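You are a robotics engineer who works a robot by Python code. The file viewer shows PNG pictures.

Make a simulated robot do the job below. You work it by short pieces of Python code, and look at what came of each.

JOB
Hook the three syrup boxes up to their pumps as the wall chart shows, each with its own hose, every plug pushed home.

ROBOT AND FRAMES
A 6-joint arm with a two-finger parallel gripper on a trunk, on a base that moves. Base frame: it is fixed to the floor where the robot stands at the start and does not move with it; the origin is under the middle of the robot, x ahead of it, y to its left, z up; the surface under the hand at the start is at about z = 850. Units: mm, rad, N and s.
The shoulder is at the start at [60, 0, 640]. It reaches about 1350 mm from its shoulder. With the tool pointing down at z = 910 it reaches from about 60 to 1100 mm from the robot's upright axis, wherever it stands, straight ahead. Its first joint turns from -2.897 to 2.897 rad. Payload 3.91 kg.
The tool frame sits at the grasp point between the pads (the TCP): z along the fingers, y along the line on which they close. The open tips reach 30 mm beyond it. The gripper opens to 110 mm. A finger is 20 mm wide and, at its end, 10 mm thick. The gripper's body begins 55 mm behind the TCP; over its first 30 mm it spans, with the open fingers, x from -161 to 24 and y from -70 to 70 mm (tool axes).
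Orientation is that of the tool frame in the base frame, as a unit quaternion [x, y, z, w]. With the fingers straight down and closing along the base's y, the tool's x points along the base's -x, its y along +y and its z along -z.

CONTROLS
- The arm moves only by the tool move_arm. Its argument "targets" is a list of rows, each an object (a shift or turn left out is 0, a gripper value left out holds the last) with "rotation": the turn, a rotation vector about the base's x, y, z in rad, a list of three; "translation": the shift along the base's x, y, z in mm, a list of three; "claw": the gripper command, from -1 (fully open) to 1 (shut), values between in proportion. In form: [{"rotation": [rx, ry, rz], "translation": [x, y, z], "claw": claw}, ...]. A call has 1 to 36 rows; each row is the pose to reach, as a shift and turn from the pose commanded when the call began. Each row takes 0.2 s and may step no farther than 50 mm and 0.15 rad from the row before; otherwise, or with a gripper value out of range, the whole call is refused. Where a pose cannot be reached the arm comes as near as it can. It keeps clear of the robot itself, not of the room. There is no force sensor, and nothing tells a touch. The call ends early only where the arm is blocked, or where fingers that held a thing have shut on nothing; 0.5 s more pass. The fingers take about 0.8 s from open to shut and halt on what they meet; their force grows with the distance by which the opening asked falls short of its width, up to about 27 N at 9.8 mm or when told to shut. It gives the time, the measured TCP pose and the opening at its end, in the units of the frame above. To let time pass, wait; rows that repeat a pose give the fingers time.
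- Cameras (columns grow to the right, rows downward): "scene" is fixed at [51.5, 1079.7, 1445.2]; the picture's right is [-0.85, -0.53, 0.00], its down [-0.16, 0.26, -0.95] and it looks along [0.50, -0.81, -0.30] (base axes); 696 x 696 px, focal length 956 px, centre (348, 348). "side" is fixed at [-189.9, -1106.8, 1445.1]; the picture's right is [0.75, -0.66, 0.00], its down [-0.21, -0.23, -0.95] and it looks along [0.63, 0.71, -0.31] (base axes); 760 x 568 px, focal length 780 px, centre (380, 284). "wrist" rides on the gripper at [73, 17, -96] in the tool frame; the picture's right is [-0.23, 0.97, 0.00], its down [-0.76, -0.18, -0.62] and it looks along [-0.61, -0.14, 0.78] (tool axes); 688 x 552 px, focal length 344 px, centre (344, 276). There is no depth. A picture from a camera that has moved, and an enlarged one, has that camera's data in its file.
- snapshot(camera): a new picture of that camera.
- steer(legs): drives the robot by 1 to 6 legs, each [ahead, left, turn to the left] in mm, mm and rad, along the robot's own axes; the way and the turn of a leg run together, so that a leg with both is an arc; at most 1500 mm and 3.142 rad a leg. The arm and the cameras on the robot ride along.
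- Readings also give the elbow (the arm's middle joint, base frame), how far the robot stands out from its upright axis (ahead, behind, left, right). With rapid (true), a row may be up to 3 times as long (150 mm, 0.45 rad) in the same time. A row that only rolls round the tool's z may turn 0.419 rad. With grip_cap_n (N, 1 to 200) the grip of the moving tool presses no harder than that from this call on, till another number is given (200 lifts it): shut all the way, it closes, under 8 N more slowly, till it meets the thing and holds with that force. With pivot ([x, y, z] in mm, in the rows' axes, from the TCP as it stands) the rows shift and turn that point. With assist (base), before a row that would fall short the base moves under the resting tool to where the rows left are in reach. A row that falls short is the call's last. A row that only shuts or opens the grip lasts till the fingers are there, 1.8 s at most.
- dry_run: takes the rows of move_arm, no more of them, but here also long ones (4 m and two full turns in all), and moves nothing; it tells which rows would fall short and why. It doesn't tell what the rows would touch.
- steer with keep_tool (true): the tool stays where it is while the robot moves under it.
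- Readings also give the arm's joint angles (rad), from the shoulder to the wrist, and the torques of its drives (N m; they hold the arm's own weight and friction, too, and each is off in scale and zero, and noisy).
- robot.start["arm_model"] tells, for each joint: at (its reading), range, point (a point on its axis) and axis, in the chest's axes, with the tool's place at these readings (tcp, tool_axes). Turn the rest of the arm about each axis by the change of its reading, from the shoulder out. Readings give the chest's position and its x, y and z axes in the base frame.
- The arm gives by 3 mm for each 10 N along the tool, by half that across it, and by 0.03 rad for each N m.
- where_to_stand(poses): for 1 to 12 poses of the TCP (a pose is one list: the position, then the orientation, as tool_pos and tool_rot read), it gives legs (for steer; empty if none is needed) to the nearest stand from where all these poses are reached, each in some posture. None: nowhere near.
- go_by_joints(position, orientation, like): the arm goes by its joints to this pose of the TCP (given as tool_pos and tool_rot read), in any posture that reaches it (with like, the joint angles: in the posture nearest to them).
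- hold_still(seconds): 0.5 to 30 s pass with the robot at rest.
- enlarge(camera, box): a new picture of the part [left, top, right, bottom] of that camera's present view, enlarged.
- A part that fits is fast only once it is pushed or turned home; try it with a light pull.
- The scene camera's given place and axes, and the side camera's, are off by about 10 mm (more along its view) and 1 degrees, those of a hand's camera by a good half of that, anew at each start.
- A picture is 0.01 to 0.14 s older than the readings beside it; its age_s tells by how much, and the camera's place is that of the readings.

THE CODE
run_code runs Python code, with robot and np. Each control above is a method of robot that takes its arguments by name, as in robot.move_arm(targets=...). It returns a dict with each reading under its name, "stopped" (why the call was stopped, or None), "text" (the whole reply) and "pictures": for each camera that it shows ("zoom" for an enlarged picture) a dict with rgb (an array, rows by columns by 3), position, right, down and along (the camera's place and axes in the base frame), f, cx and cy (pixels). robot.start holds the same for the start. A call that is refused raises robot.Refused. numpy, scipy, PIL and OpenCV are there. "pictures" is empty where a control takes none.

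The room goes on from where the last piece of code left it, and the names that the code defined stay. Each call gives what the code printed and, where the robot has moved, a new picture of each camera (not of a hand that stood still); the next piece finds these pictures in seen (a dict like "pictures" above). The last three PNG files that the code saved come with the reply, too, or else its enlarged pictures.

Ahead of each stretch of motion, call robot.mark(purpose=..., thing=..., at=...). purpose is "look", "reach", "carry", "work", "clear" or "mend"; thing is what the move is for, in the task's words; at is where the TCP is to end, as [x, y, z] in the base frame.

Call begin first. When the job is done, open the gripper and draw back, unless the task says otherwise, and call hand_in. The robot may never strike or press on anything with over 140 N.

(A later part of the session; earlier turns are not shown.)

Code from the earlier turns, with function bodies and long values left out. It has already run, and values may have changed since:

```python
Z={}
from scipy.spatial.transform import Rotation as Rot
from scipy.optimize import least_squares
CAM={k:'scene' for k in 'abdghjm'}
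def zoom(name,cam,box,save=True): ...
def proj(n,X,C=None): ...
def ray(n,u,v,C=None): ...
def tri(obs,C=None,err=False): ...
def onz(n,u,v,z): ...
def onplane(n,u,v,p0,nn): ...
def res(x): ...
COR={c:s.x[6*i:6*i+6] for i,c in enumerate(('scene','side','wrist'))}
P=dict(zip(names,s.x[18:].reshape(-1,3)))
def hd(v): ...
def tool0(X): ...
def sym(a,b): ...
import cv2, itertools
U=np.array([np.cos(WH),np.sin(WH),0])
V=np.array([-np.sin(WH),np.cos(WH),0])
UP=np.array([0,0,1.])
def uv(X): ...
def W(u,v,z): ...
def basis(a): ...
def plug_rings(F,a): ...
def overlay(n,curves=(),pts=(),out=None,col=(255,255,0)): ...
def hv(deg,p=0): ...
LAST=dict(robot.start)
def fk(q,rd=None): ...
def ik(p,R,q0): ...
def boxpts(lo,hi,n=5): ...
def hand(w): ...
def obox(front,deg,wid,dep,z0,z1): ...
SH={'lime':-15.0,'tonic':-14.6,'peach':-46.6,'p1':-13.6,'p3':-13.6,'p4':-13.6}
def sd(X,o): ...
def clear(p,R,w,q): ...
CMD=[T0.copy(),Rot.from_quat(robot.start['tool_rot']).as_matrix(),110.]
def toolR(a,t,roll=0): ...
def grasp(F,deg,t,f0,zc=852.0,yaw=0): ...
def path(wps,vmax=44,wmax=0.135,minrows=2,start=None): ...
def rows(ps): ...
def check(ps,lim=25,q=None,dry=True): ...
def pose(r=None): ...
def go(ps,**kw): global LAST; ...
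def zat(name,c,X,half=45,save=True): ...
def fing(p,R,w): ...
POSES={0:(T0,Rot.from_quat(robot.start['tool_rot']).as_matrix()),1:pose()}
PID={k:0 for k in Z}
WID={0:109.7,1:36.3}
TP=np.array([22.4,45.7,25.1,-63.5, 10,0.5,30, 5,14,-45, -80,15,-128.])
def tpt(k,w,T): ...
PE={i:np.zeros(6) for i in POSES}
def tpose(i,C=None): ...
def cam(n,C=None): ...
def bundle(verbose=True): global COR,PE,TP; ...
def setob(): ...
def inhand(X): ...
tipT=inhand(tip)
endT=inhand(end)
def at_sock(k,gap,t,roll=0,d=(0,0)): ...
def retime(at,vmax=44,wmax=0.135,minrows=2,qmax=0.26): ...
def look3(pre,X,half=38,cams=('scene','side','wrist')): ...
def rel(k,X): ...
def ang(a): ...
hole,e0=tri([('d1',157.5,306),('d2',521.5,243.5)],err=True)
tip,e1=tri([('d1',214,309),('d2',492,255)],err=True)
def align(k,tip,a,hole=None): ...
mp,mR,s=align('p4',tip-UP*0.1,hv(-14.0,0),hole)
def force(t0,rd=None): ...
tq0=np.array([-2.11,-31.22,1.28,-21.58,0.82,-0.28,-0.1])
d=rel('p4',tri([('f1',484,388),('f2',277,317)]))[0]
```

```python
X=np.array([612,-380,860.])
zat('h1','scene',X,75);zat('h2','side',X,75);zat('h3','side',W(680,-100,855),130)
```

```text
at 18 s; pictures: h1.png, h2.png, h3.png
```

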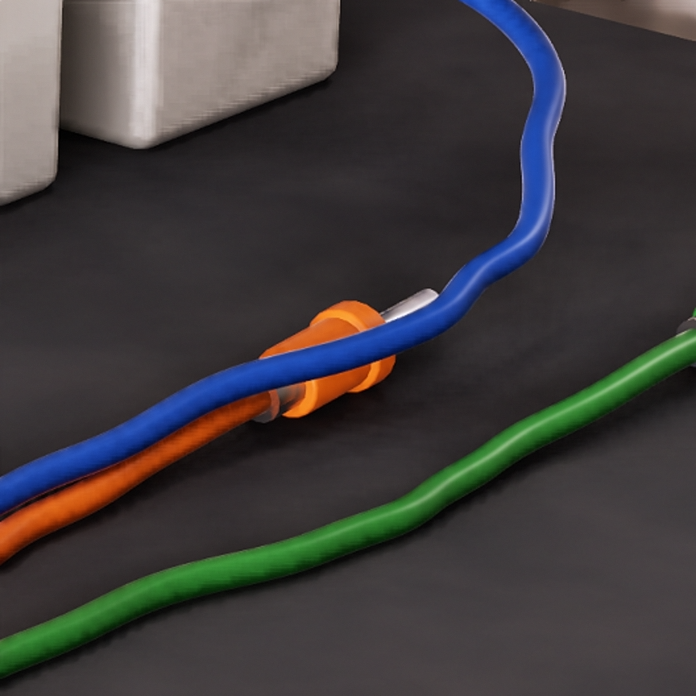

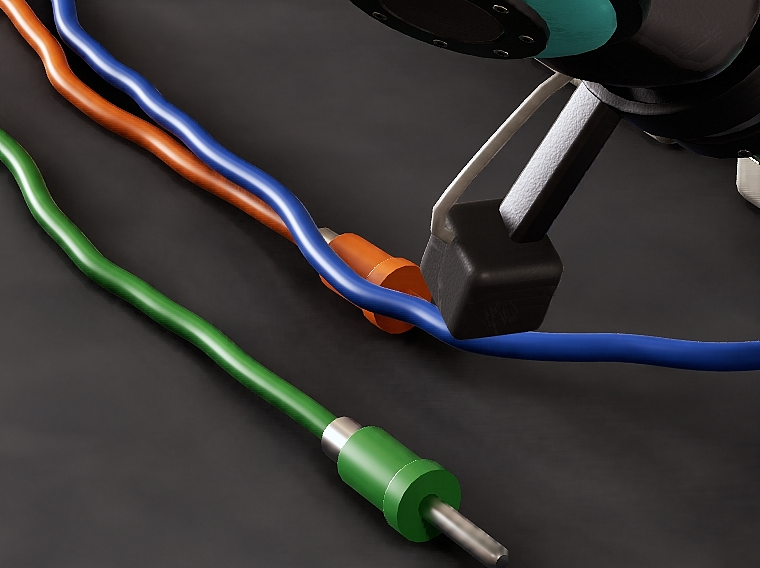

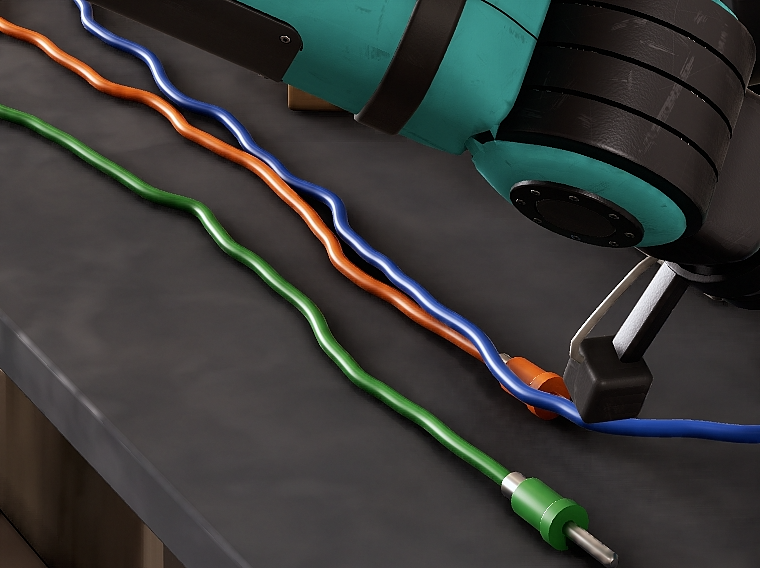

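```python
from scipy import ndimage as ndi
def mask(n,col):
    h=cv2.cvtColor(cv2.GaussianBlur(Z[n]['rgb'],(3,3),0),cv2.COLOR_RGB2HSV).astype(int);H,S,Vv=h[...,0],h[...,1],h[...,2]
    m={'b':(H>100)&(H<128)&(S>80)&(Vv>28),'g':(H>40)&(H<80)&(S>70)&(Vv>25),'o':(H>3)&(H<16)&(S>190)&(Vv>70)}[col]
    return ndi.binary_fill_holes(ndi.binary_closing(m,iterations=3))
def trace(col,ns,vs,ur=(600,790),zr=(850,905)):
    D=[ndi.distance_transform_edt(m)-ndi.distance_transform_edt(~m) for m in[mask(n,col) for n in ns]];out=[]
    uu,zz=np.meshgrid(np.arange(*ur,0.5),np.arange(*zr,0.5))
    for v in vs:
        X=uu[...,None]*U+v*V+zz[...,None]*UP;sc=0
        for n,d in zip(ns,D):
            q=proj(n,X);sc=sc+ndi.map_coordinates(d,[q[...,1]-.5,q[...,0]-.5],order=1,cval=-50)*np.linalg.norm(X[0,0]-cam(n)[0])/Z[n]['f']
        i=np.unravel_index(sc.argmax(),sc.shape);out.append((uu[i],v,zz[i],sc[i]/len(ns)))
    return np.array(out)
X=W(680,-210,865);zat('i1','scene',X,125,False);zat('i2','side',X,110,False)
tb=trace('b',('i1','i2'),range(-350,-60,12));to=trace('o',('i1','i2'),range(-350,-60,12),zr=(850,865))
print(np.c_[tb,to])
print(uv(P['oRtip']),uv(onz('h1',428,299,859.4)),uv(onz('h1',262,404,858.4)),uv(onz('h2',407,298,859)),uv(P['gRtip']),uv(P['p3']))
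```

```text
[[ 725.5  -350.    891.5     3.57  756.   -350.    850.    -24.18]
 [ 711.5  -338.    887.5     3.6   764.   -338.    850.    -22.73]
 [ 704.   -326.    884.      3.54  774.   -326.    850.    -23.9 ]
 [ 698.   -314.    881.5     3.51  783.5  -314.    850.    -27.36]
 [ 689.   -302.    878.      3.67  715.5  -302.    850.    -39.03]
 [ 681.5  -290.    874.5     3.45  713.5  -290.    850.    -31.09]
 [ 679.5  -278.    869.      2.95  711.5  -278.    850.    -23.15]
 [ 672.   -266.    873.5     3.67  706.   -266.    853.5   -15.41]
 [ 674.   -254.    869.5     3.4   698.   -254.    858.5    -7.61]
 [ 651.   -242.    889.5     3.31  690.   -242.    862.     -0.05]
 [ 672.   -230.    865.5     3.4   689.5  -230.    864.      3.28]
 [ 671.   -218.    867.      3.25  687.   -218.    864.5     1.85]
 [ 674.5  -206.    866.      3.26  689.5  -206.    863.5     0.71]
 [ 679.5  -194.    864.5     3.22  673.5  -194.    863.      0.23]
 [ 682.   -182.    865.      3.45  677.5  -182.    860.      1.24]
 [ 684.   -170.    863.5     3.39  670.5  -170.    864.5     1.33]
 [ 682.5  -158.    863.5     3.41  669.5  -158.    864.5     1.68]
 [ 683.   -146.    862.      3.36  671.   -146.    863.5     2.64]
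 [ 684.5  -134.    861.      3.46  680.5  -134.    854.5     3.06]
 [ 686.5  -122.    860.      3.51  681.   -122.    854.      3.31]
 [ 684.5  -110.    861.      3.49  683.   -110.    852.      3.37]
 [ 689.    -98.    857.5     3.66  679.5   -98.    853.      3.24]
 [ 690.    -86.    857.5     3.64  682.    -86.    850.      3.09]
 [ 690.    -74.    856.5     3.54  683.    -74.    850.      2.1 ]
 [ 692.    -62.    855.5     3.26  683.    -62.    851.      2.36]]
[ 687.02 -261.12  859.5 ] [ 690.65 -264.47  859.4 ] [ 680.23 -189.68  858.4 ] [ 687.8  -233.26  859.  ] [ 636.55 -351.47  859.17] [ 809.73 -251.41  899.01]
at 18 s; pictures: 069_zoom.png, 070_zoom.png
```

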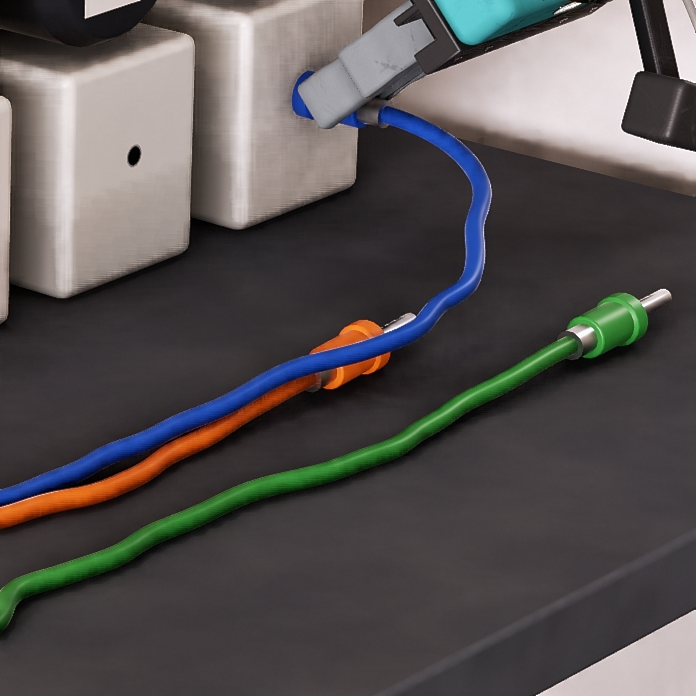

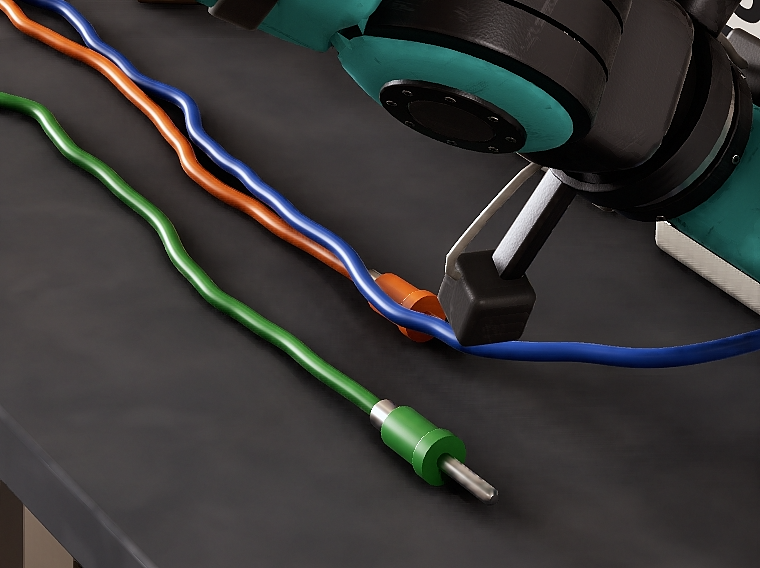

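```python
CT=np.array([10,0,30.])
def cpose(u,v,z,deg,t=50,w=26): R=toolR(hv(deg),t);return (W(u,v,z)-R@CT,R,w)
hov=cpose(704,-250,886,-98)
rel0=(CMD[0].copy(),CMD[1].copy(),26)
ps=[rel0]+path([(CMD[0]+UP*45-U*20,toolR(hv(-13.5),45),26),cpose(700,-265,945,-85,42),hov],start=rel0)
check(ps,30,dry=False);print(np.array([uv(p+R@CT) for p,R,w in ps]))
robot.mark(purpose='clear',thing='blue hose plug in pump 4',at=[float(x) for x in CMD[0]])
go(ps[:1])
robot.mark(purpose='reach',thing='orange hose plug, pump end',at=[float(x) for x in hov[0]])
go(ps[1:])
look3('j',W(685,-230,868),58)
```

```text
16 rows; close: {('finger', 'pumps'): (8.4, 0)}
 q end [ 0.38  0.11  0.    1.87 -0.97  1.13  1.76] min [ 0.38  0.02  0.    1.78 -0.97  0.46 -1.16] max [0.83 0.17 0.   1.87 0.84 1.13 1.76] step [0.04 0.04 0.   0.02 0.19 0.11 0.25]
[[ 787.86 -360.41  891.81]
 [ 780.16 -357.8   904.2 ]
 [ 770.33 -350.13  914.56]
 [ 762.66 -342.39  920.1 ]
 [ 756.55 -335.53  923.31]
 [ 751.18 -329.12  925.35]
 [ 746.1  -322.73  926.65]
 [ 740.9  -315.95  927.37]
 [ 735.23 -308.23  927.42]
 [ 728.77 -299.03  926.45]
 [ 722.29 -289.26  924.15]
 [ 716.19 -279.39  920.29]
 [ 710.65 -269.47  914.34]
 [ 706.06 -259.65  905.03]
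 [ 704.04 -252.96  894.31]
 [ 704.   -250.    886.  ]]
t 18.7 stopped None pos [ 666.6 -532.5  919.8] err [ 1.1  -0.52  0.68] rot err deg [-0.   -0.15  0.15] w 26.6 tq [-0.2, -33.76, 1.04, -22.07, 0.61, -0.38, -0.09]
t 22.3 stopped None pos [ 625.9 -392.3  913.6] err [-1.88 -0.16  0.66] rot err deg [-0.1  -0.29  0.26] w 26.6 tq [-0.36, -30.86, 1.1, -20.99, -1.05, 0.34, -0.07]
at 22 s; pictures: scene, wrist, side, j1.png, j2.png, j3.png
```

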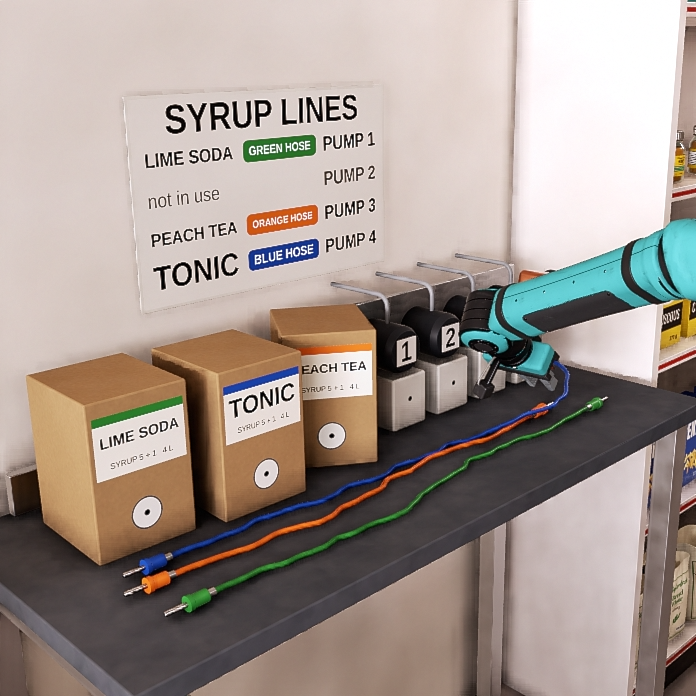

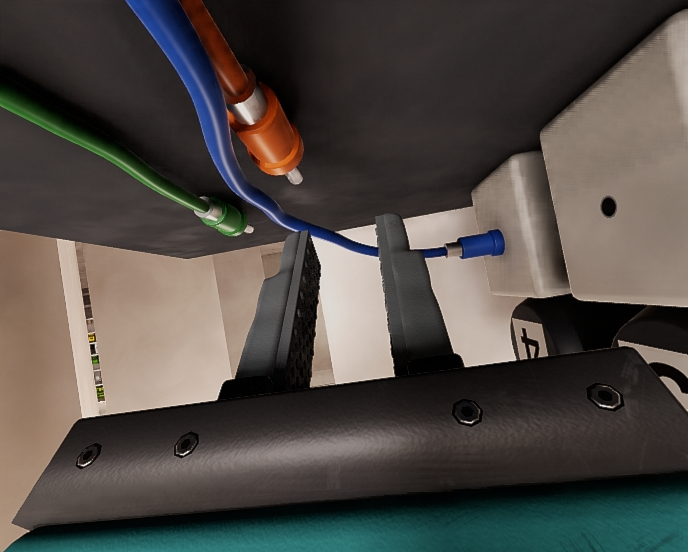

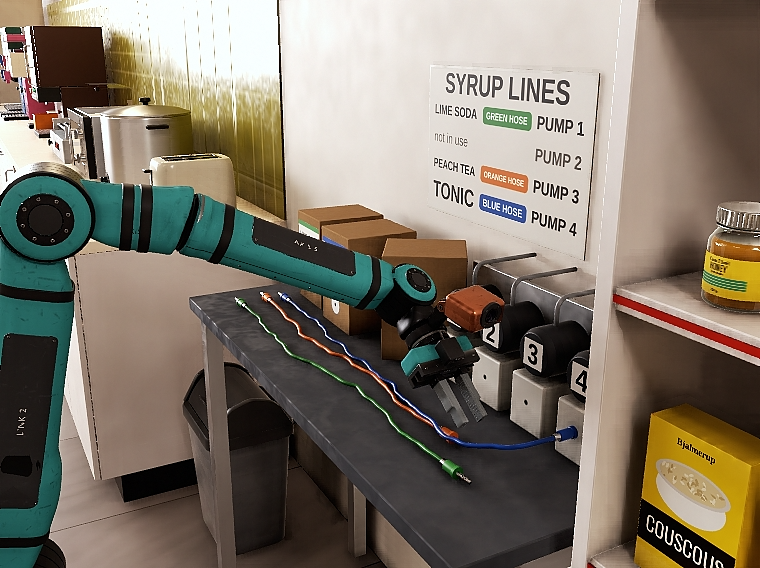

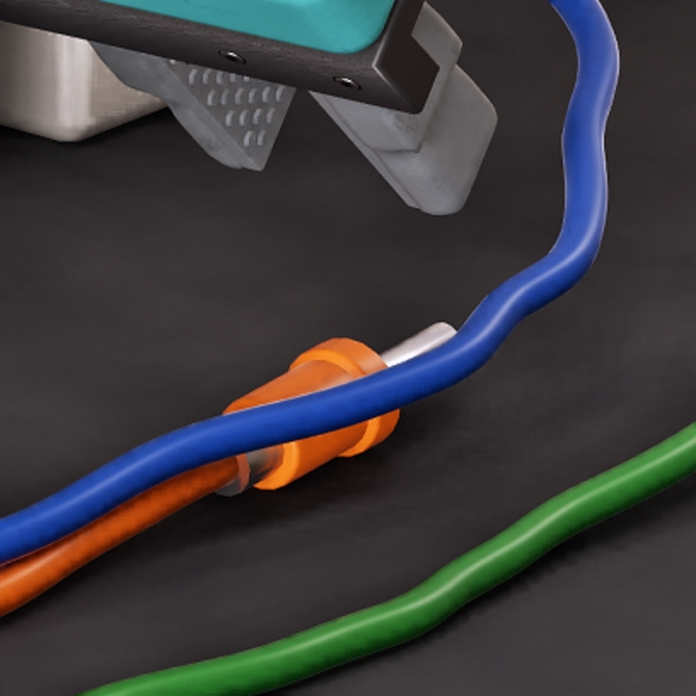

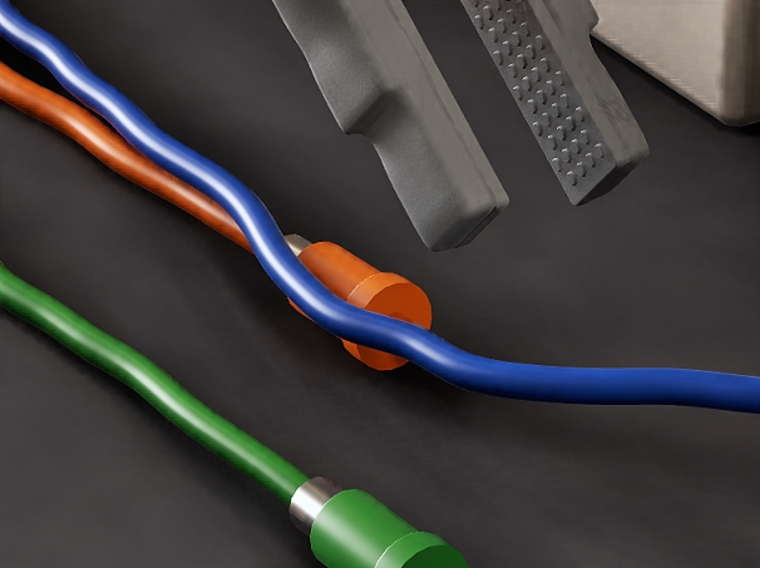

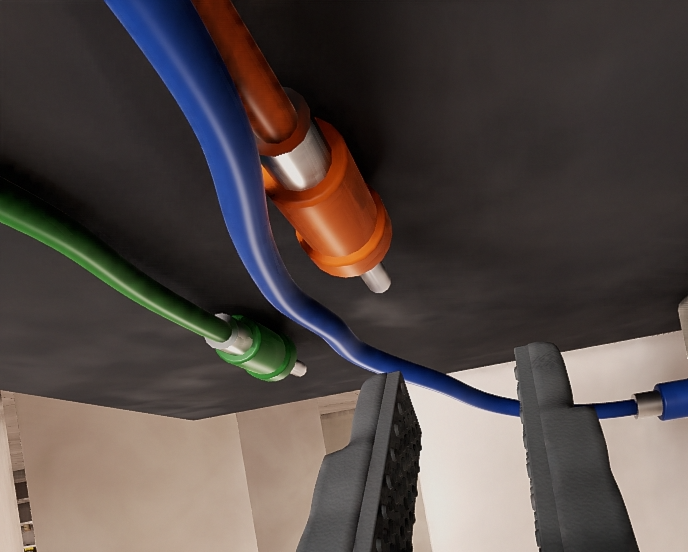

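```python
def newpose(names):
    i=max(POSES)+1;POSES[i]=pose();WID[i]=LAST['width'];PE[i]=np.r_[(CMD[0]-POSES[i][0])*.6,Rot.from_matrix(CMD[1]@POSES[i][1].T).as_rotvec()*.6]
    for n in names: PID[n]=i
    return i
def fitpose(i,tobs=(),wobs=()):
    """true tool pose from tool points in fixed cameras and known points in the wrist camera"""
    e0=np.r_[CMD[0]-POSES[i][0],Rot.from_matrix(CMD[1]@POSES[i][1].T).as_rotvec()]
    def f(e):
        C=dict(COR);C[i]=e;p,R=tpose(i,C);r=list(e/np.r_[[1.1]*3,[.004]*3])+list((e-e0)/np.r_[[.8]*3,[.003]*3])
        for k,n,u,v in tobs: X=p+R@tpt(k,WID[i],TP);r+=list((proj(n,X,C)-[u,v])*np.linalg.norm(X-cam(n)[0])/Z[n]['f']/0.3)
        for X,n,u,v in wobs: r+=list((proj(n,X,C)-[u,v])*np.linalg.norm(X-cam(n)[0])/Z[n]['f']/0.4)
        return np.array(r)
    s=least_squares(f,PE[i],x_scale=np.r_[[1]*3,[.004]*3]);PE[i]=s.x;p,R=tpose(i)
    print('true-CMD uv',uv(p-CMD[0]),np.degrees(Rot.from_matrix(R@CMD[1].T).as_rotvec()),'res',s.fun[12:])
def dark(n,X,rad=9):
    q=proj(n,X);k=Z[n]['f']/((X-cam(n)[0])@cam(n)[1][:,2]);g=Z[n]['rgb'].mean(2);yy,xx=np.mgrid[:g.shape[0],:g.shape[1]]
    win=np.hypot(xx-q[0],yy-q[1])<rad*k;th=(np.percentile(g[win],3)+np.percentile(g[win],80))/2;m=win&(g<th);l,c=ndi.label(m);m=l==1+np.argmax(ndi.sum(m,l,range(1,c+1)))
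    return float(xx[m].mean()+.5),float(yy[m].mean()+.5)
Z['w2']=seen['wrist'];CAM['w2']='wrist'
i=newpose(['j1','j2','j3','w2']);h=dark('w2',P['p3']);print(h)
tob=[(('si',0,-1),'j1',233,58),(('so',0,-1),'j1',347,83),(('f',1,1),'j1',261,171),(('f',1,1),'j2',575,206),(('f',-1,1),'j2',617,168),(('f',-1,-1),'j2',509,202)]
fitpose(i,tob,[(P['p3'],'w2',*h),(P['gRtip'],'j3',302,370)])
tip,e1=tri([('j1',446,334),('j3',381,285)],err=True);end,e2=tri([('j1',231,470),('j3',275,123)],err=True);fl=onz('j2',397,326,859)
print(uv(tip),e1,uv(end),e2,uv(fl),ang(tip-end),np.linalg.norm(tip-end))
print(trace('b',('j1','j2','j3'),range(-290,-170,10),ur=(650,710)))
gend,e=tri([('j3',219,331),('h1',688,340),('h2',339,438)],err=True);print(uv(gend),e,ang(P['gRtip']-gend))
```

```text
(608.5873362445415, 206.97161572052403)
true-CMD uv [-0.64 -1.8  -0.02] [-0.02 -0.1  -0.32] res [-0.44 -0.5  -0.25  0.15  4.3  -0.41 -1.32  1.53 -0.33 -1.67 -1.23  0.2  -3.25  0.84 -2.41  0.9 ]
[ 688.83 -263.12  860.44] [0.1, 0.1] [ 685.75 -198.5   854.52] [0.25, 0.25] [ 686.97 -233.51  859.  ] (np.float64(-100.87), np.float64(5.23)) 64.9648854079178
[[ 681.   -290.    875.      3.08]
 [ 676.5  -280.    872.5     2.82]
 [ 675.5  -270.    871.      3.13]
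 [ 674.5  -260.    870.5     3.33]
 [ 672.   -250.    869.      3.08]
 [ 670.   -240.    867.5     3.45]
 [ 671.   -230.    867.      2.3 ]
 [ 672.5  -220.    866.      2.48]
 [ 675.   -210.    865.      2.62]
 [ 678.   -200.    864.5     2.96]
 [ 681.5  -190.    864.      3.2 ]
 [ 683.5  -180.    864.      3.1 ]]
[ 635.35 -282.57  858.18] [0.3, 1.18, 0.96] (np.float64(-102.61), np.float64(0.82))
at 22 s; pictures: none, as the robot has not moved
```

```python
ps=[cpose(703.5,-248,876,-99),cpose(701.5,-247,866,-100),cpose(695,-246,864.5,-100.5),cpose(689,-245,861.5,-101,w=30),cpose(688,-243,855,-101,w=44),cpose(688,-240,853.5,-101,w=62),cpose(688,-238,853,-101,w=78)]
check(ps,25,dry=False)
robot.mark(purpose='work',thing='blue hose, eased off the orange hose plug',at=[float(x) for x in ps[-1][0]])
go(ps)
look3('k',W(675,-215,865),70)
```

```text
7 rows; close: {('finger', 'table'): (3.4, 6)}
 q end [ 0.36  0.12  0.    1.93 -0.98  1.15  1.86] min [ 0.36  0.12  0.    1.88 -0.98  1.14  1.79] max [ 0.38  0.13  0.    1.93 -0.97  1.15  1.86] step [0.   0.01 0.   0.01 0.   0.   0.03]
t 24.1 stopped None pos [ 617.1 -378.   880.9] err [ 1.2  -1.14  0.96] rot err deg [-0.16  0.21  0.08] w 78.0 tq [-0.99, -30.33, 1.16, -18.44, -0.48, 0.74, 0.1]
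at 24 s; pictures: scene, wrist, side, k1.png, k2.png, k3.png
```

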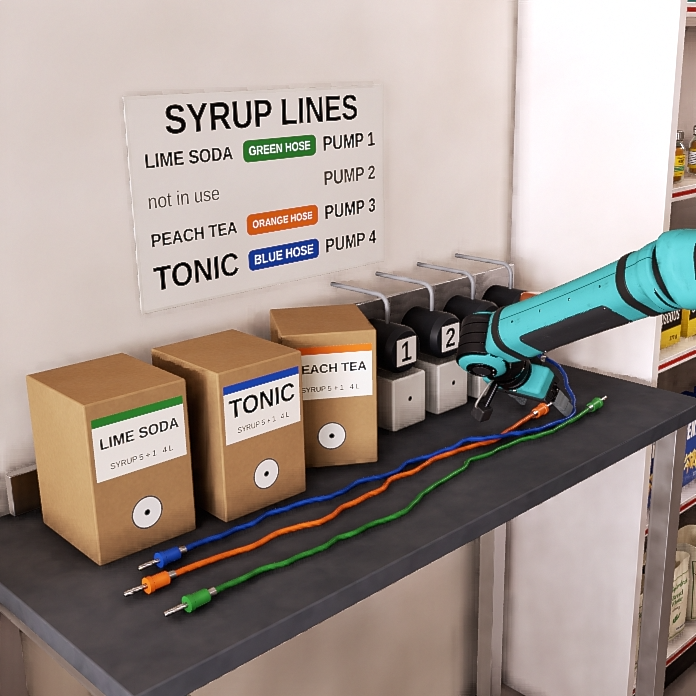

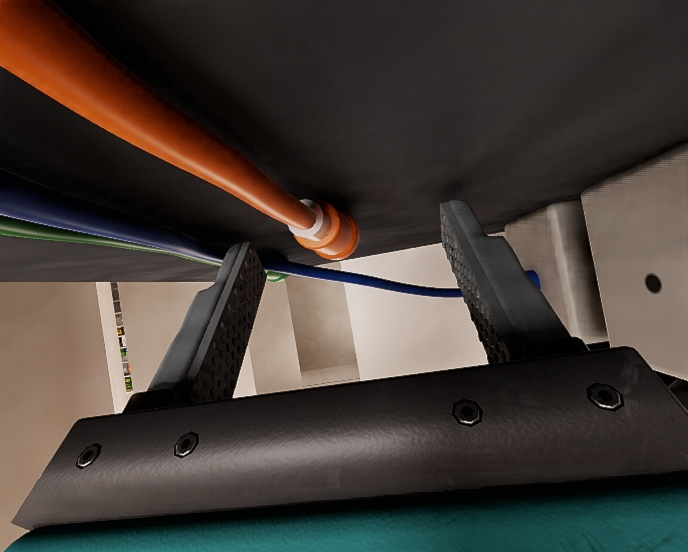

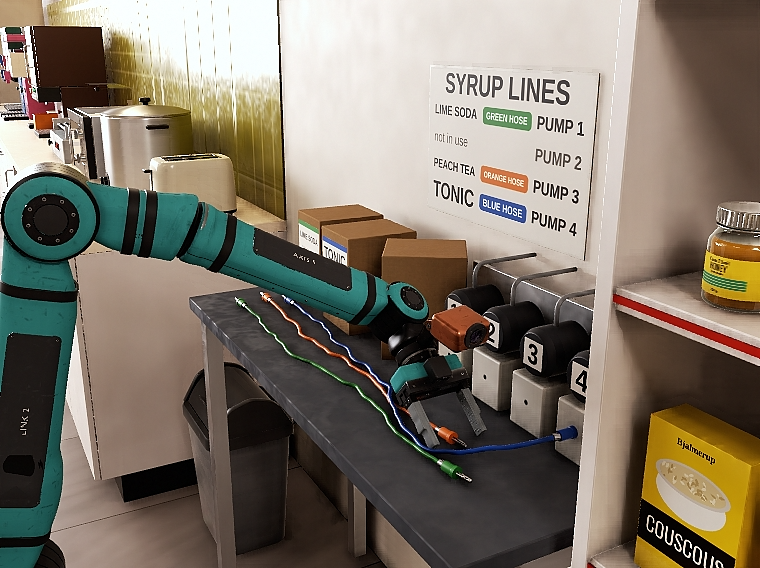

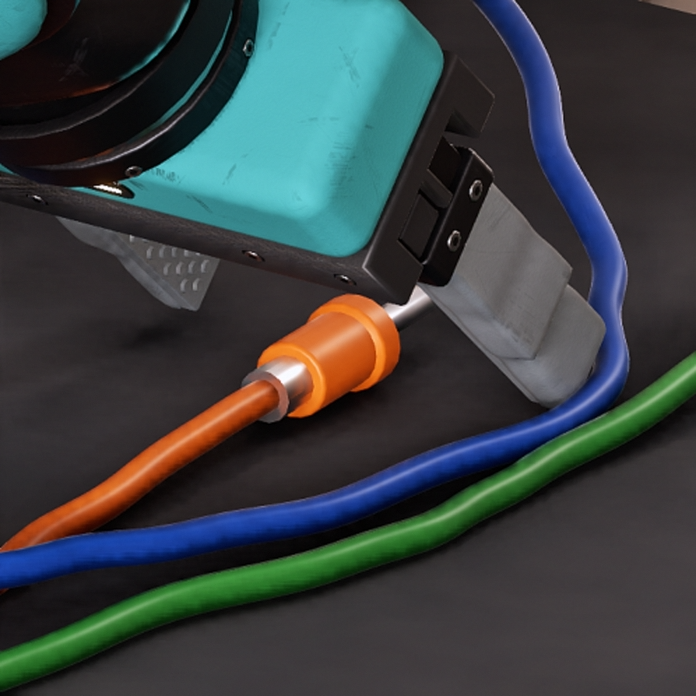

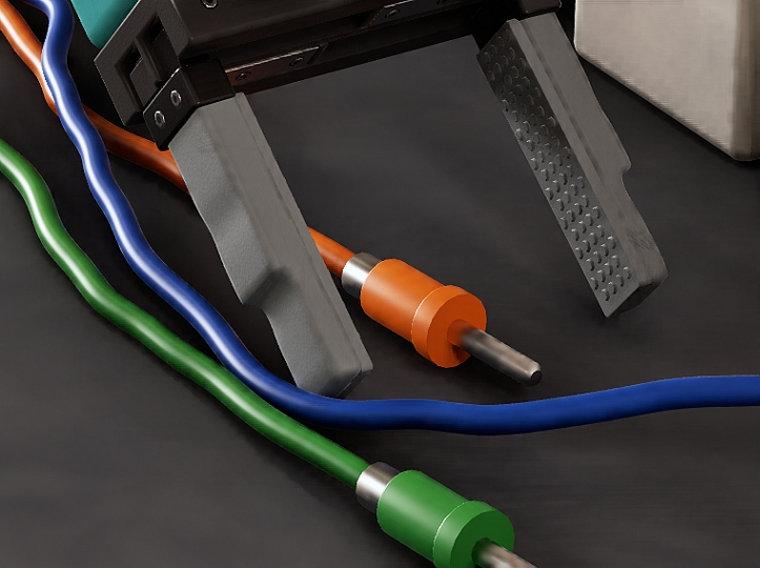

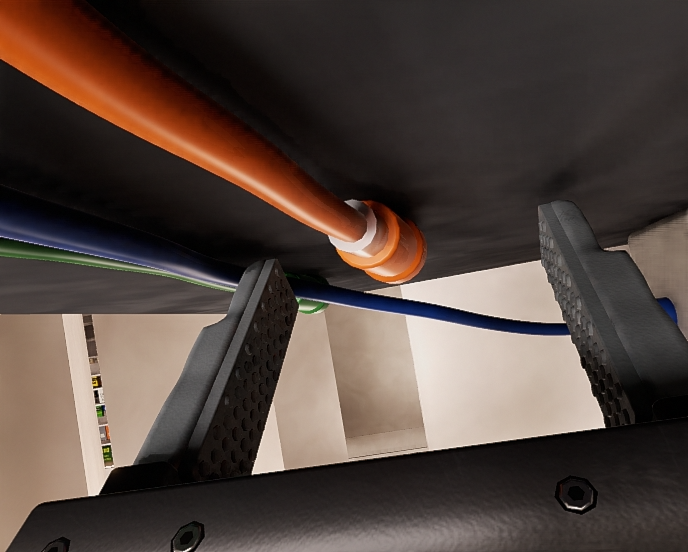

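```python
Z['w3']=seen['wrist'];CAM['w3']='wrist'
i=newpose(['k1','k2','k3','w3'])
tob=[(('si',0,1),'k1',37,197),(('si',0,-1),'k1',253,255),(('so',0,-1),'k1',345,279),(('c',1,-1),'k1',455,241),(('c',-1,-1),'k1',476,190),(('c',1,-1),'k2',159,118),(('c',-1,-1),'k2',176,98),(('f',1,1),'k2',606,317),(('f',-1,-1),'k2',372,367)]
fitpose(i,tob,[(P['p3'],'w3',*dark('w3',P['p3']))])
tip=onz('k2',535,378,859.5);end,e2=tri([('k1',265,396),('k3',348,226),('k2',358,274)],err=True);print(uv(tip),uv(end),e2,ang(tip-end),np.linalg.norm(tip-end))
a=(tip-end)/np.linalg.norm(tip-end);F=(tip-29.5*a+end+38*a)/2
OFF=tpose(i)[0]-CMD[0]
gp,gR=grasp(F,hd(a),50,-20,zc=851.5);gp=gp-OFF;print(uv(gp-CMD[0]))
ps=[(CMD[0]+(gp-CMD[0])*s_,Rot.from_rotvec(Rot.from_matrix(gR@CMD[1].T).as_rotvec()*s_).as_matrix()@CMD[1],w) for s_,w in((.2,60),(.7,44),(1,32))]+[(gp,gR,0)]
assert abs(np.linalg.norm(tip-end)-67.5)<3
robot.mark(purpose='reach',thing='orange hose plug, pump end',at=[float(x) for x in gp])
go(ps)
look3('l',F+UP*8-a*5,55)
```

```text
true-CMD uv [-0.01 -0.69  0.12] [-0.07  0.05 -0.24] res [ 1.37  0.09  0.06 -0.36 -0.47 -0.08 -0.12 -0.35  0.53  0.05  0.28  0.38 -0.55  0.09  0.12  0.72 -0.32 -0.46 -1.72  0.19]
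[ 688.77 -263.01  859.5 ] [ 681.19 -195.35  857.41] [0.67, 0.92, 0.34] (np.float64(-97.21), np.float64(1.76)) 68.11549969013228
[-5.87 25.08 -1.62]
t 25.9 stopped None pos [ 617.  -351.3  878.9] err [ 0.9  -0.2   0.58] rot err deg [-0.06  0.28 -0.08] w 14.4 tq [0.27, -29.24, 1.04, -20.29, -1.1, 0.43, -0.02]
at 26 s; pictures: scene, wrist, side, l1.png, l2.png, l3.png
```

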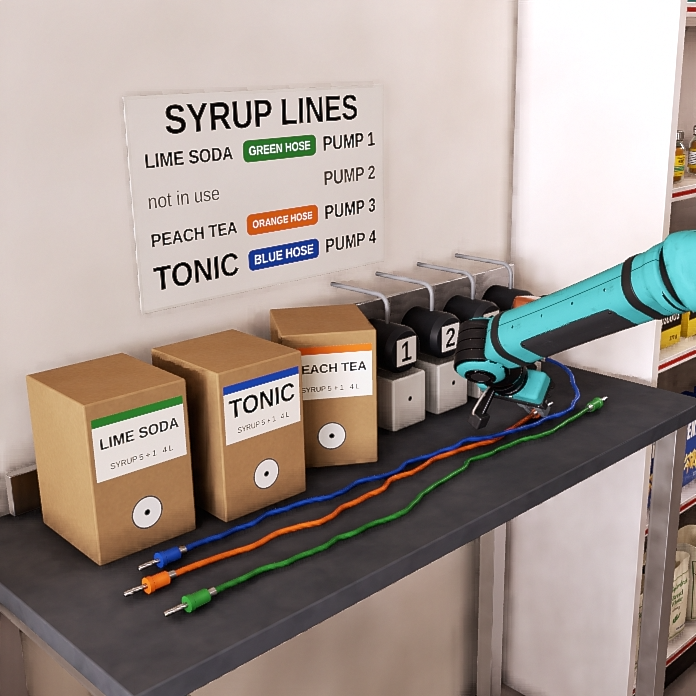

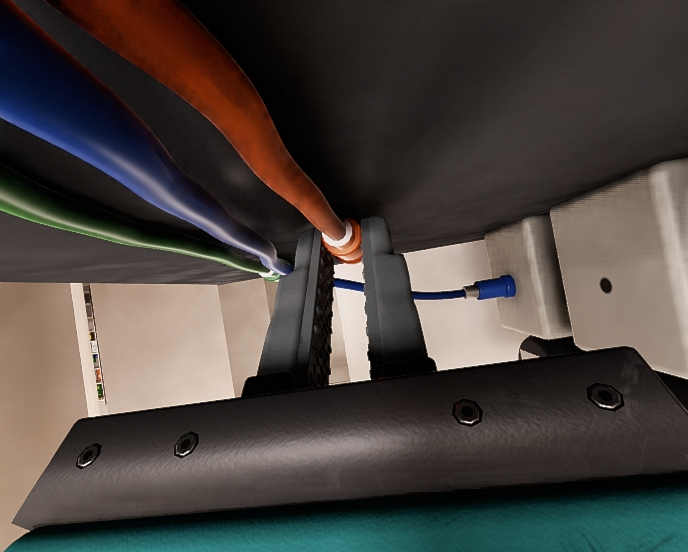

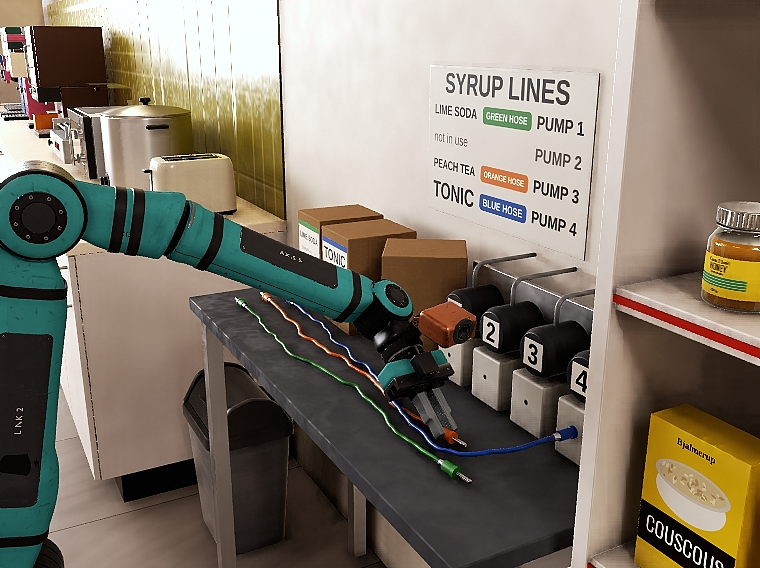

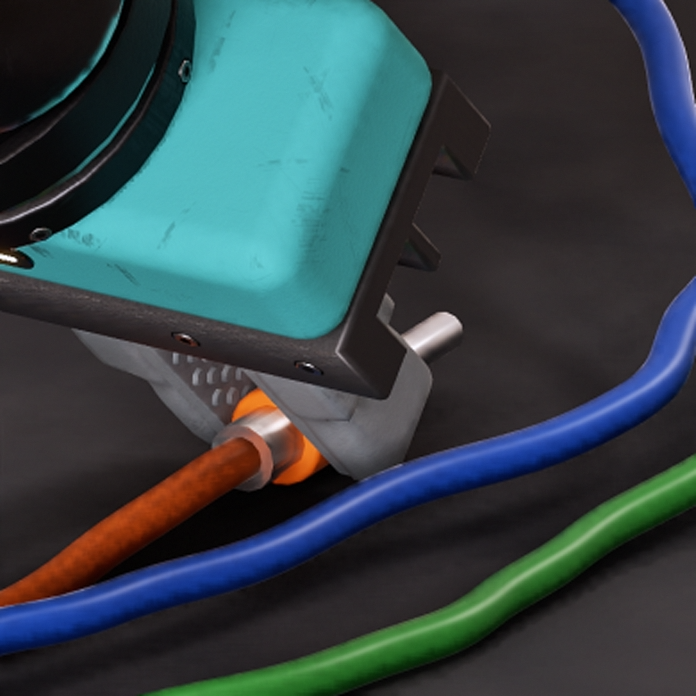

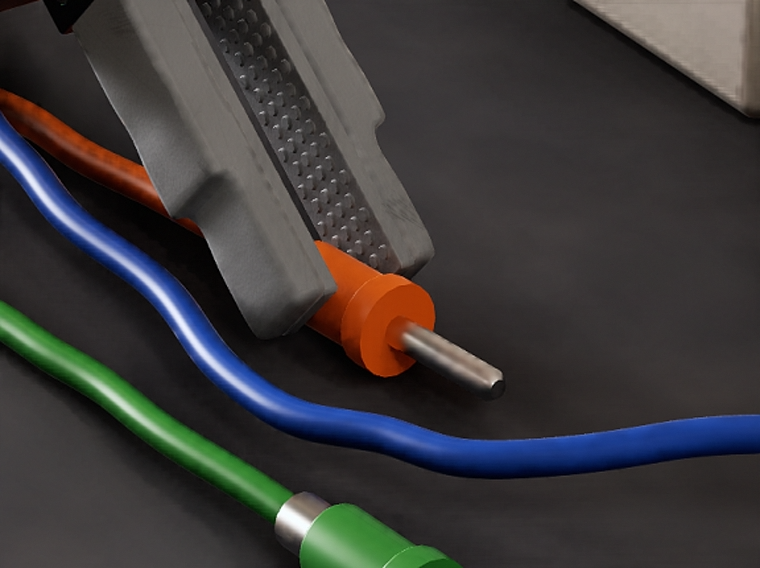

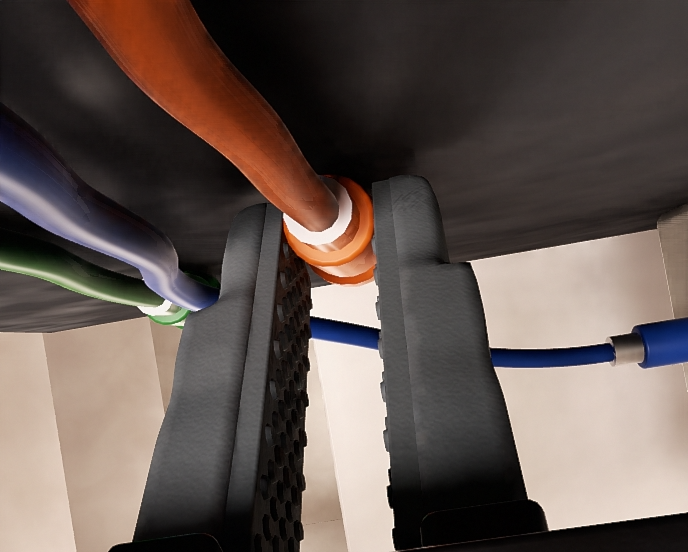

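```python
def held(tip,end,i):
    global tipT,endT,TT
    p,R=tpose(i);tipT=(tip-p)@R;endT=(end-p)@R;print('in hand',tipT,endT,np.linalg.norm(tip-end))
    tipT[1]=0;endT[1]=0;aT=tipT-endT;TT=np.degrees(np.arctan2(aT[2],-aT[0]));print('tilt',TT)
i=newpose(['l1','l2','l3']);fitpose(i,[(('si',0,-1),'l1',185,338),(('so',0,-1),'l1',308,368),(('f',-1,-1),'l2',336,287)])
tip,e1=tri([('l1',450,326),('l2',497,388)],err=True);end,e2=tri([('l1',242,458),('l3',312,209)],err=True);print(e1,e2,uv(tip),uv(end))
held(tip,end,i)
ip,iR=at_sock('p3',6,TT,d=(1,0))
ps=path([(CMD[0]+UP*55+U*22,toolR(hv(-95),45),0),(ip-U*18+UP*10+V*5,toolR(hv(-35),42),0),(ip,iR,0)])
q=check(ps,30,dry=False);print(np.array([uv(p+R@tipT) for p,R,w in ps]))
robot.mark(purpose='carry',thing='orange hose plug to pump 3',at=[float(x) for x in ip])
r=go(ps)
look3('m',P['p3']-U*34,45,('scene','side'))
```

```text
true-CMD uv [0.05 0.38 0.61] [ 0.03  0.12 -0.08] res [ 0.16  0.44  0.13  0.12  0.6  -0.23]
[0.19, 0.19] [0.04, 0.04] [ 689.49 -262.68  859.76] [ 681.15 -195.04  858.18]
in hand [-28.5    0.72  63.76] [16.53 -0.13 12.59] 68.17227250231699
tilt 48.65257529401021
15 rows; close: {('finger', 'table'): (16.8, 0)}
 q end [ 0.7   0.03  0.    1.95  0.78  0.5  -1.04] min [ 0.33 -0.01  0.    1.93 -0.95  0.39 -1.04] max [0.7  0.08 0.   1.97 0.78 1.1  1.77] step [0.04 0.02 0.   0.01 0.2  0.11 0.25]
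[[ 698.44 -263.76  872.95]
 [ 713.06 -266.5   884.6 ]
 [ 726.45 -268.91  891.11]
 [ 738.48 -270.4   895.09]
 [ 749.48 -270.91  897.64]
 [ 759.57 -270.48  899.25]
 [ 768.58 -269.2   900.17]
 [ 775.48 -267.51  900.56]
 [ 780.88 -265.67  900.66]
 [ 785.45 -263.67  900.6 ]
 [ 789.64 -261.43  900.41]
 [ 793.77 -258.78  900.11]
 [ 798.18 -255.42  899.66]
 [ 801.73 -252.3   899.24]
 [ 803.72 -250.42  899.01]]
t 29.5 stopped None pos [ 658.  -417.9  919.5] err [ 0.55 -1.08 -0.23] rot err deg [ 0.09  0.   -0.07] w 14.2 tq [0.84, -26.47, 1.26, -22.19, 0.47, -0.54, -0.1]
at 31 s; pictures: scene, wrist, side, m1.png, m2.png
```

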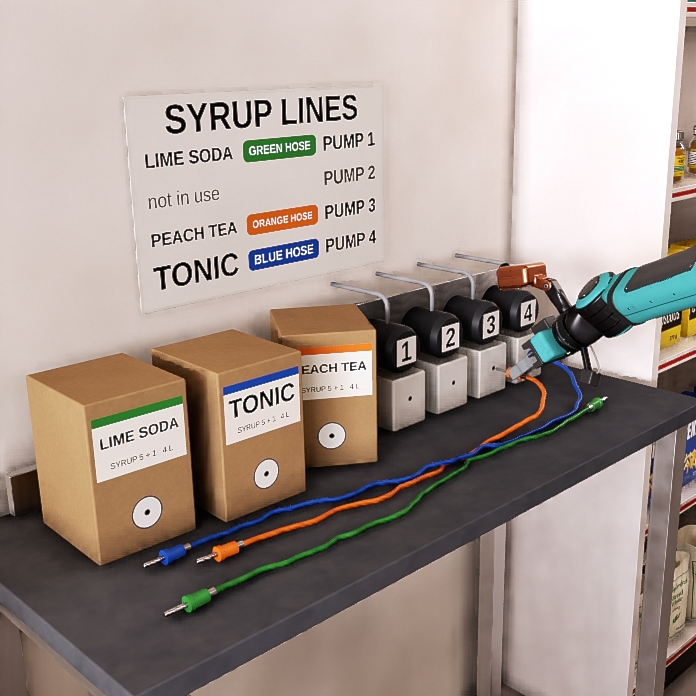

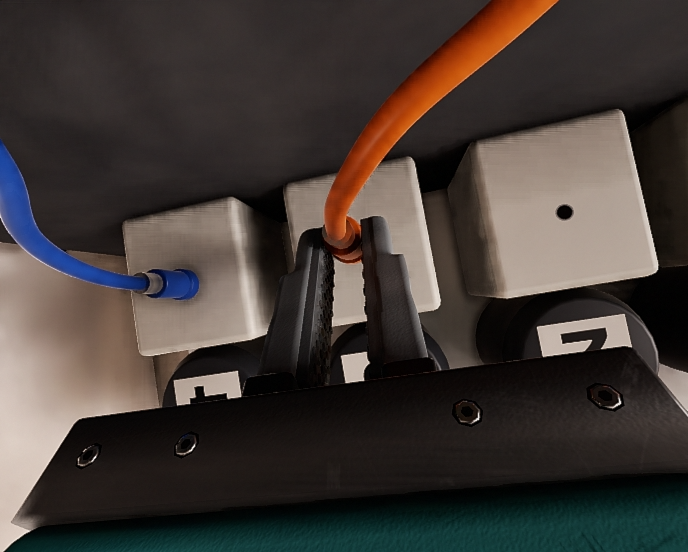

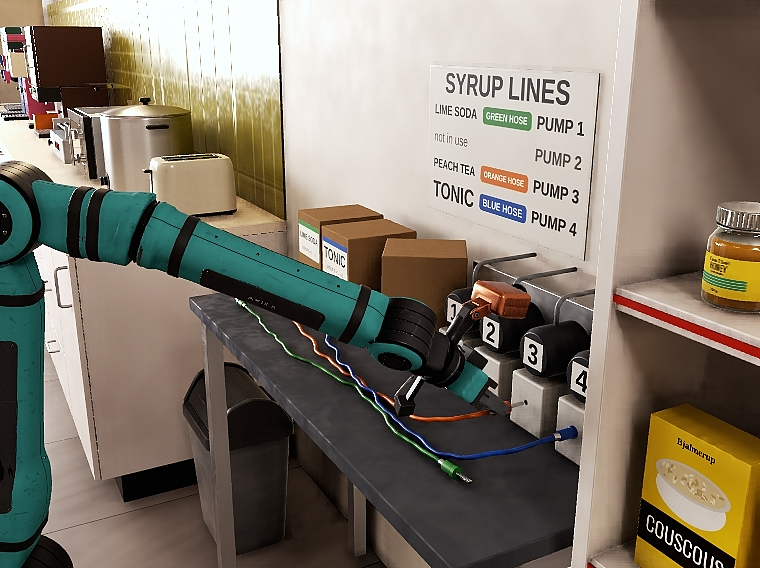

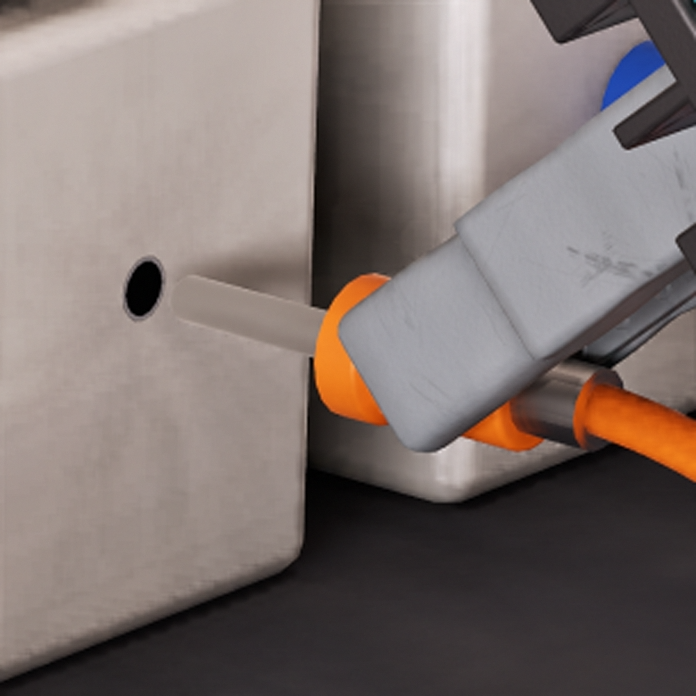

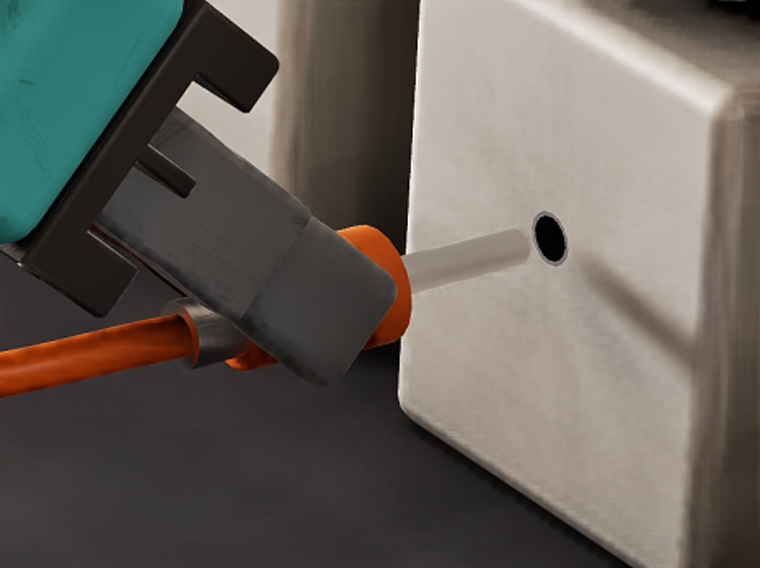

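```python
def meas(k,n1,n2,t1,t2,e1,e2):
    global hole,tip,end,a
    hole,e0=tri([(n1,*dark(n1,P[k],5.5)),(n2,*dark(n2,P[k],5.5))],err=True)
    tip,r1=tri([(n1,*t1),(n2,*t2)],err=True);end,r2=tri([(n1,*e1),(n2,*e2)],err=True);a=(tip-end)/np.linalg.norm(tip-end)
    print('hole',rel(k,hole),e0,'tip',rel(k,tip),r1,'end',rel(k,end),r2,ang(a))
    for n in(n1,n2): overlay(n,plug_rings(tip-29.5*a,a)+[np.array([hole,hole-80*hv(SH[k])])])
meas('p3','m1','m2',(181,296),(522,246),(599,408),(180,335))
```

```text
hole [ 0.08  0.02 -0.1 ] [0.01, 0.01] tip [-5.86 -0.26  0.14] [0.02, 0.02] end [-73.2   -0.14   0.34] [0.01, 0.01] (np.float64(-13.6), np.float64(-0.17))
at 31 s; pictures: ov_m1.png, ov_m2.png
```

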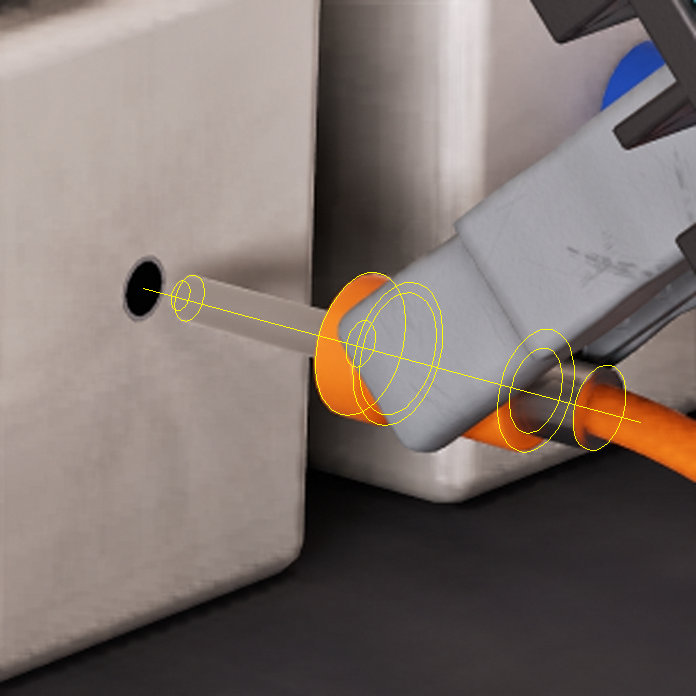

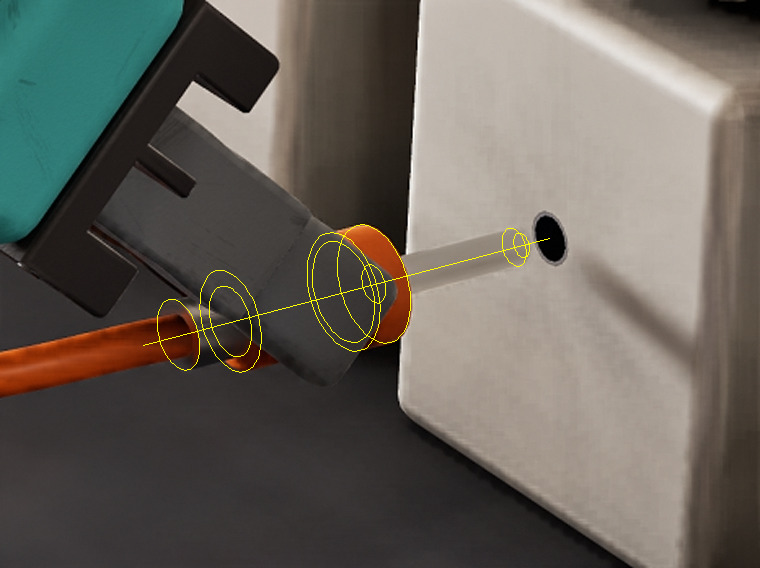

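```python
def push(k,thing,over=34.5,pull=28.0):
    global tq0
    tq0=np.array(LAST['joint torques'])
    robot.mark(purpose='work',thing=thing+', pushed home',at=[float(x) for x in mp+s*30])
    go([(mp+s*d,mR,0) for d in(-3,0.5,5,12,19,25,30,over)]);f=force(tq0);dep=(pose()[0]-mp)@s;print('push',f,'depth',dep)
    if dep>27 and not LAST['stopped']:
        robot.mark(purpose='work',thing=thing+', light pull',at=[float(x) for x in mp+s*pull])
        go([(mp+s*d,mR,0) for d in(30.5,pull)]);print('pull',force(tq0),'depth',(pose()[0]-mp)@s)
mp,mR,s=align('p3',tip,hv(SH['p3']),hole)
push('p3','orange hose plug in pump 3')
look3('n',P['p3']-U*18,42,('scene',));overlay('n1',plug_rings(hole,s),out='n1')
X=W(640,-270,862);zat('n2','scene',X,100);zat('n3','side',X,85)
```

```text
t 34.0 stopped None pos [ 693.  -426.3  920.2] err [-3.85 -0.31  0.7 ] rot err deg [ 0.22  0.24 -0.02] w 14.3 tq [-4.33, -25.74, 1.24, -25.85, 1.64, -1.26, -0.16]
push [11.69  2.73  1.67] depth 30.83004873463685
t 35.0 stopped None pos [ 692.8 -426.2  919.8] err [ 2.27 -1.73  0.3 ] rot err deg [ 0.07 -0.15 -0.08] w 14.3 tq [-0.5, -29.46, 1.2, -19.78, -0.42, 0.45, 0.19]
pull [-8.3   2.14  0.36] depth 30.612230214171674
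at 35 s; pictures: scene, wrist, side, n1.png, n2.png, n3.png
```

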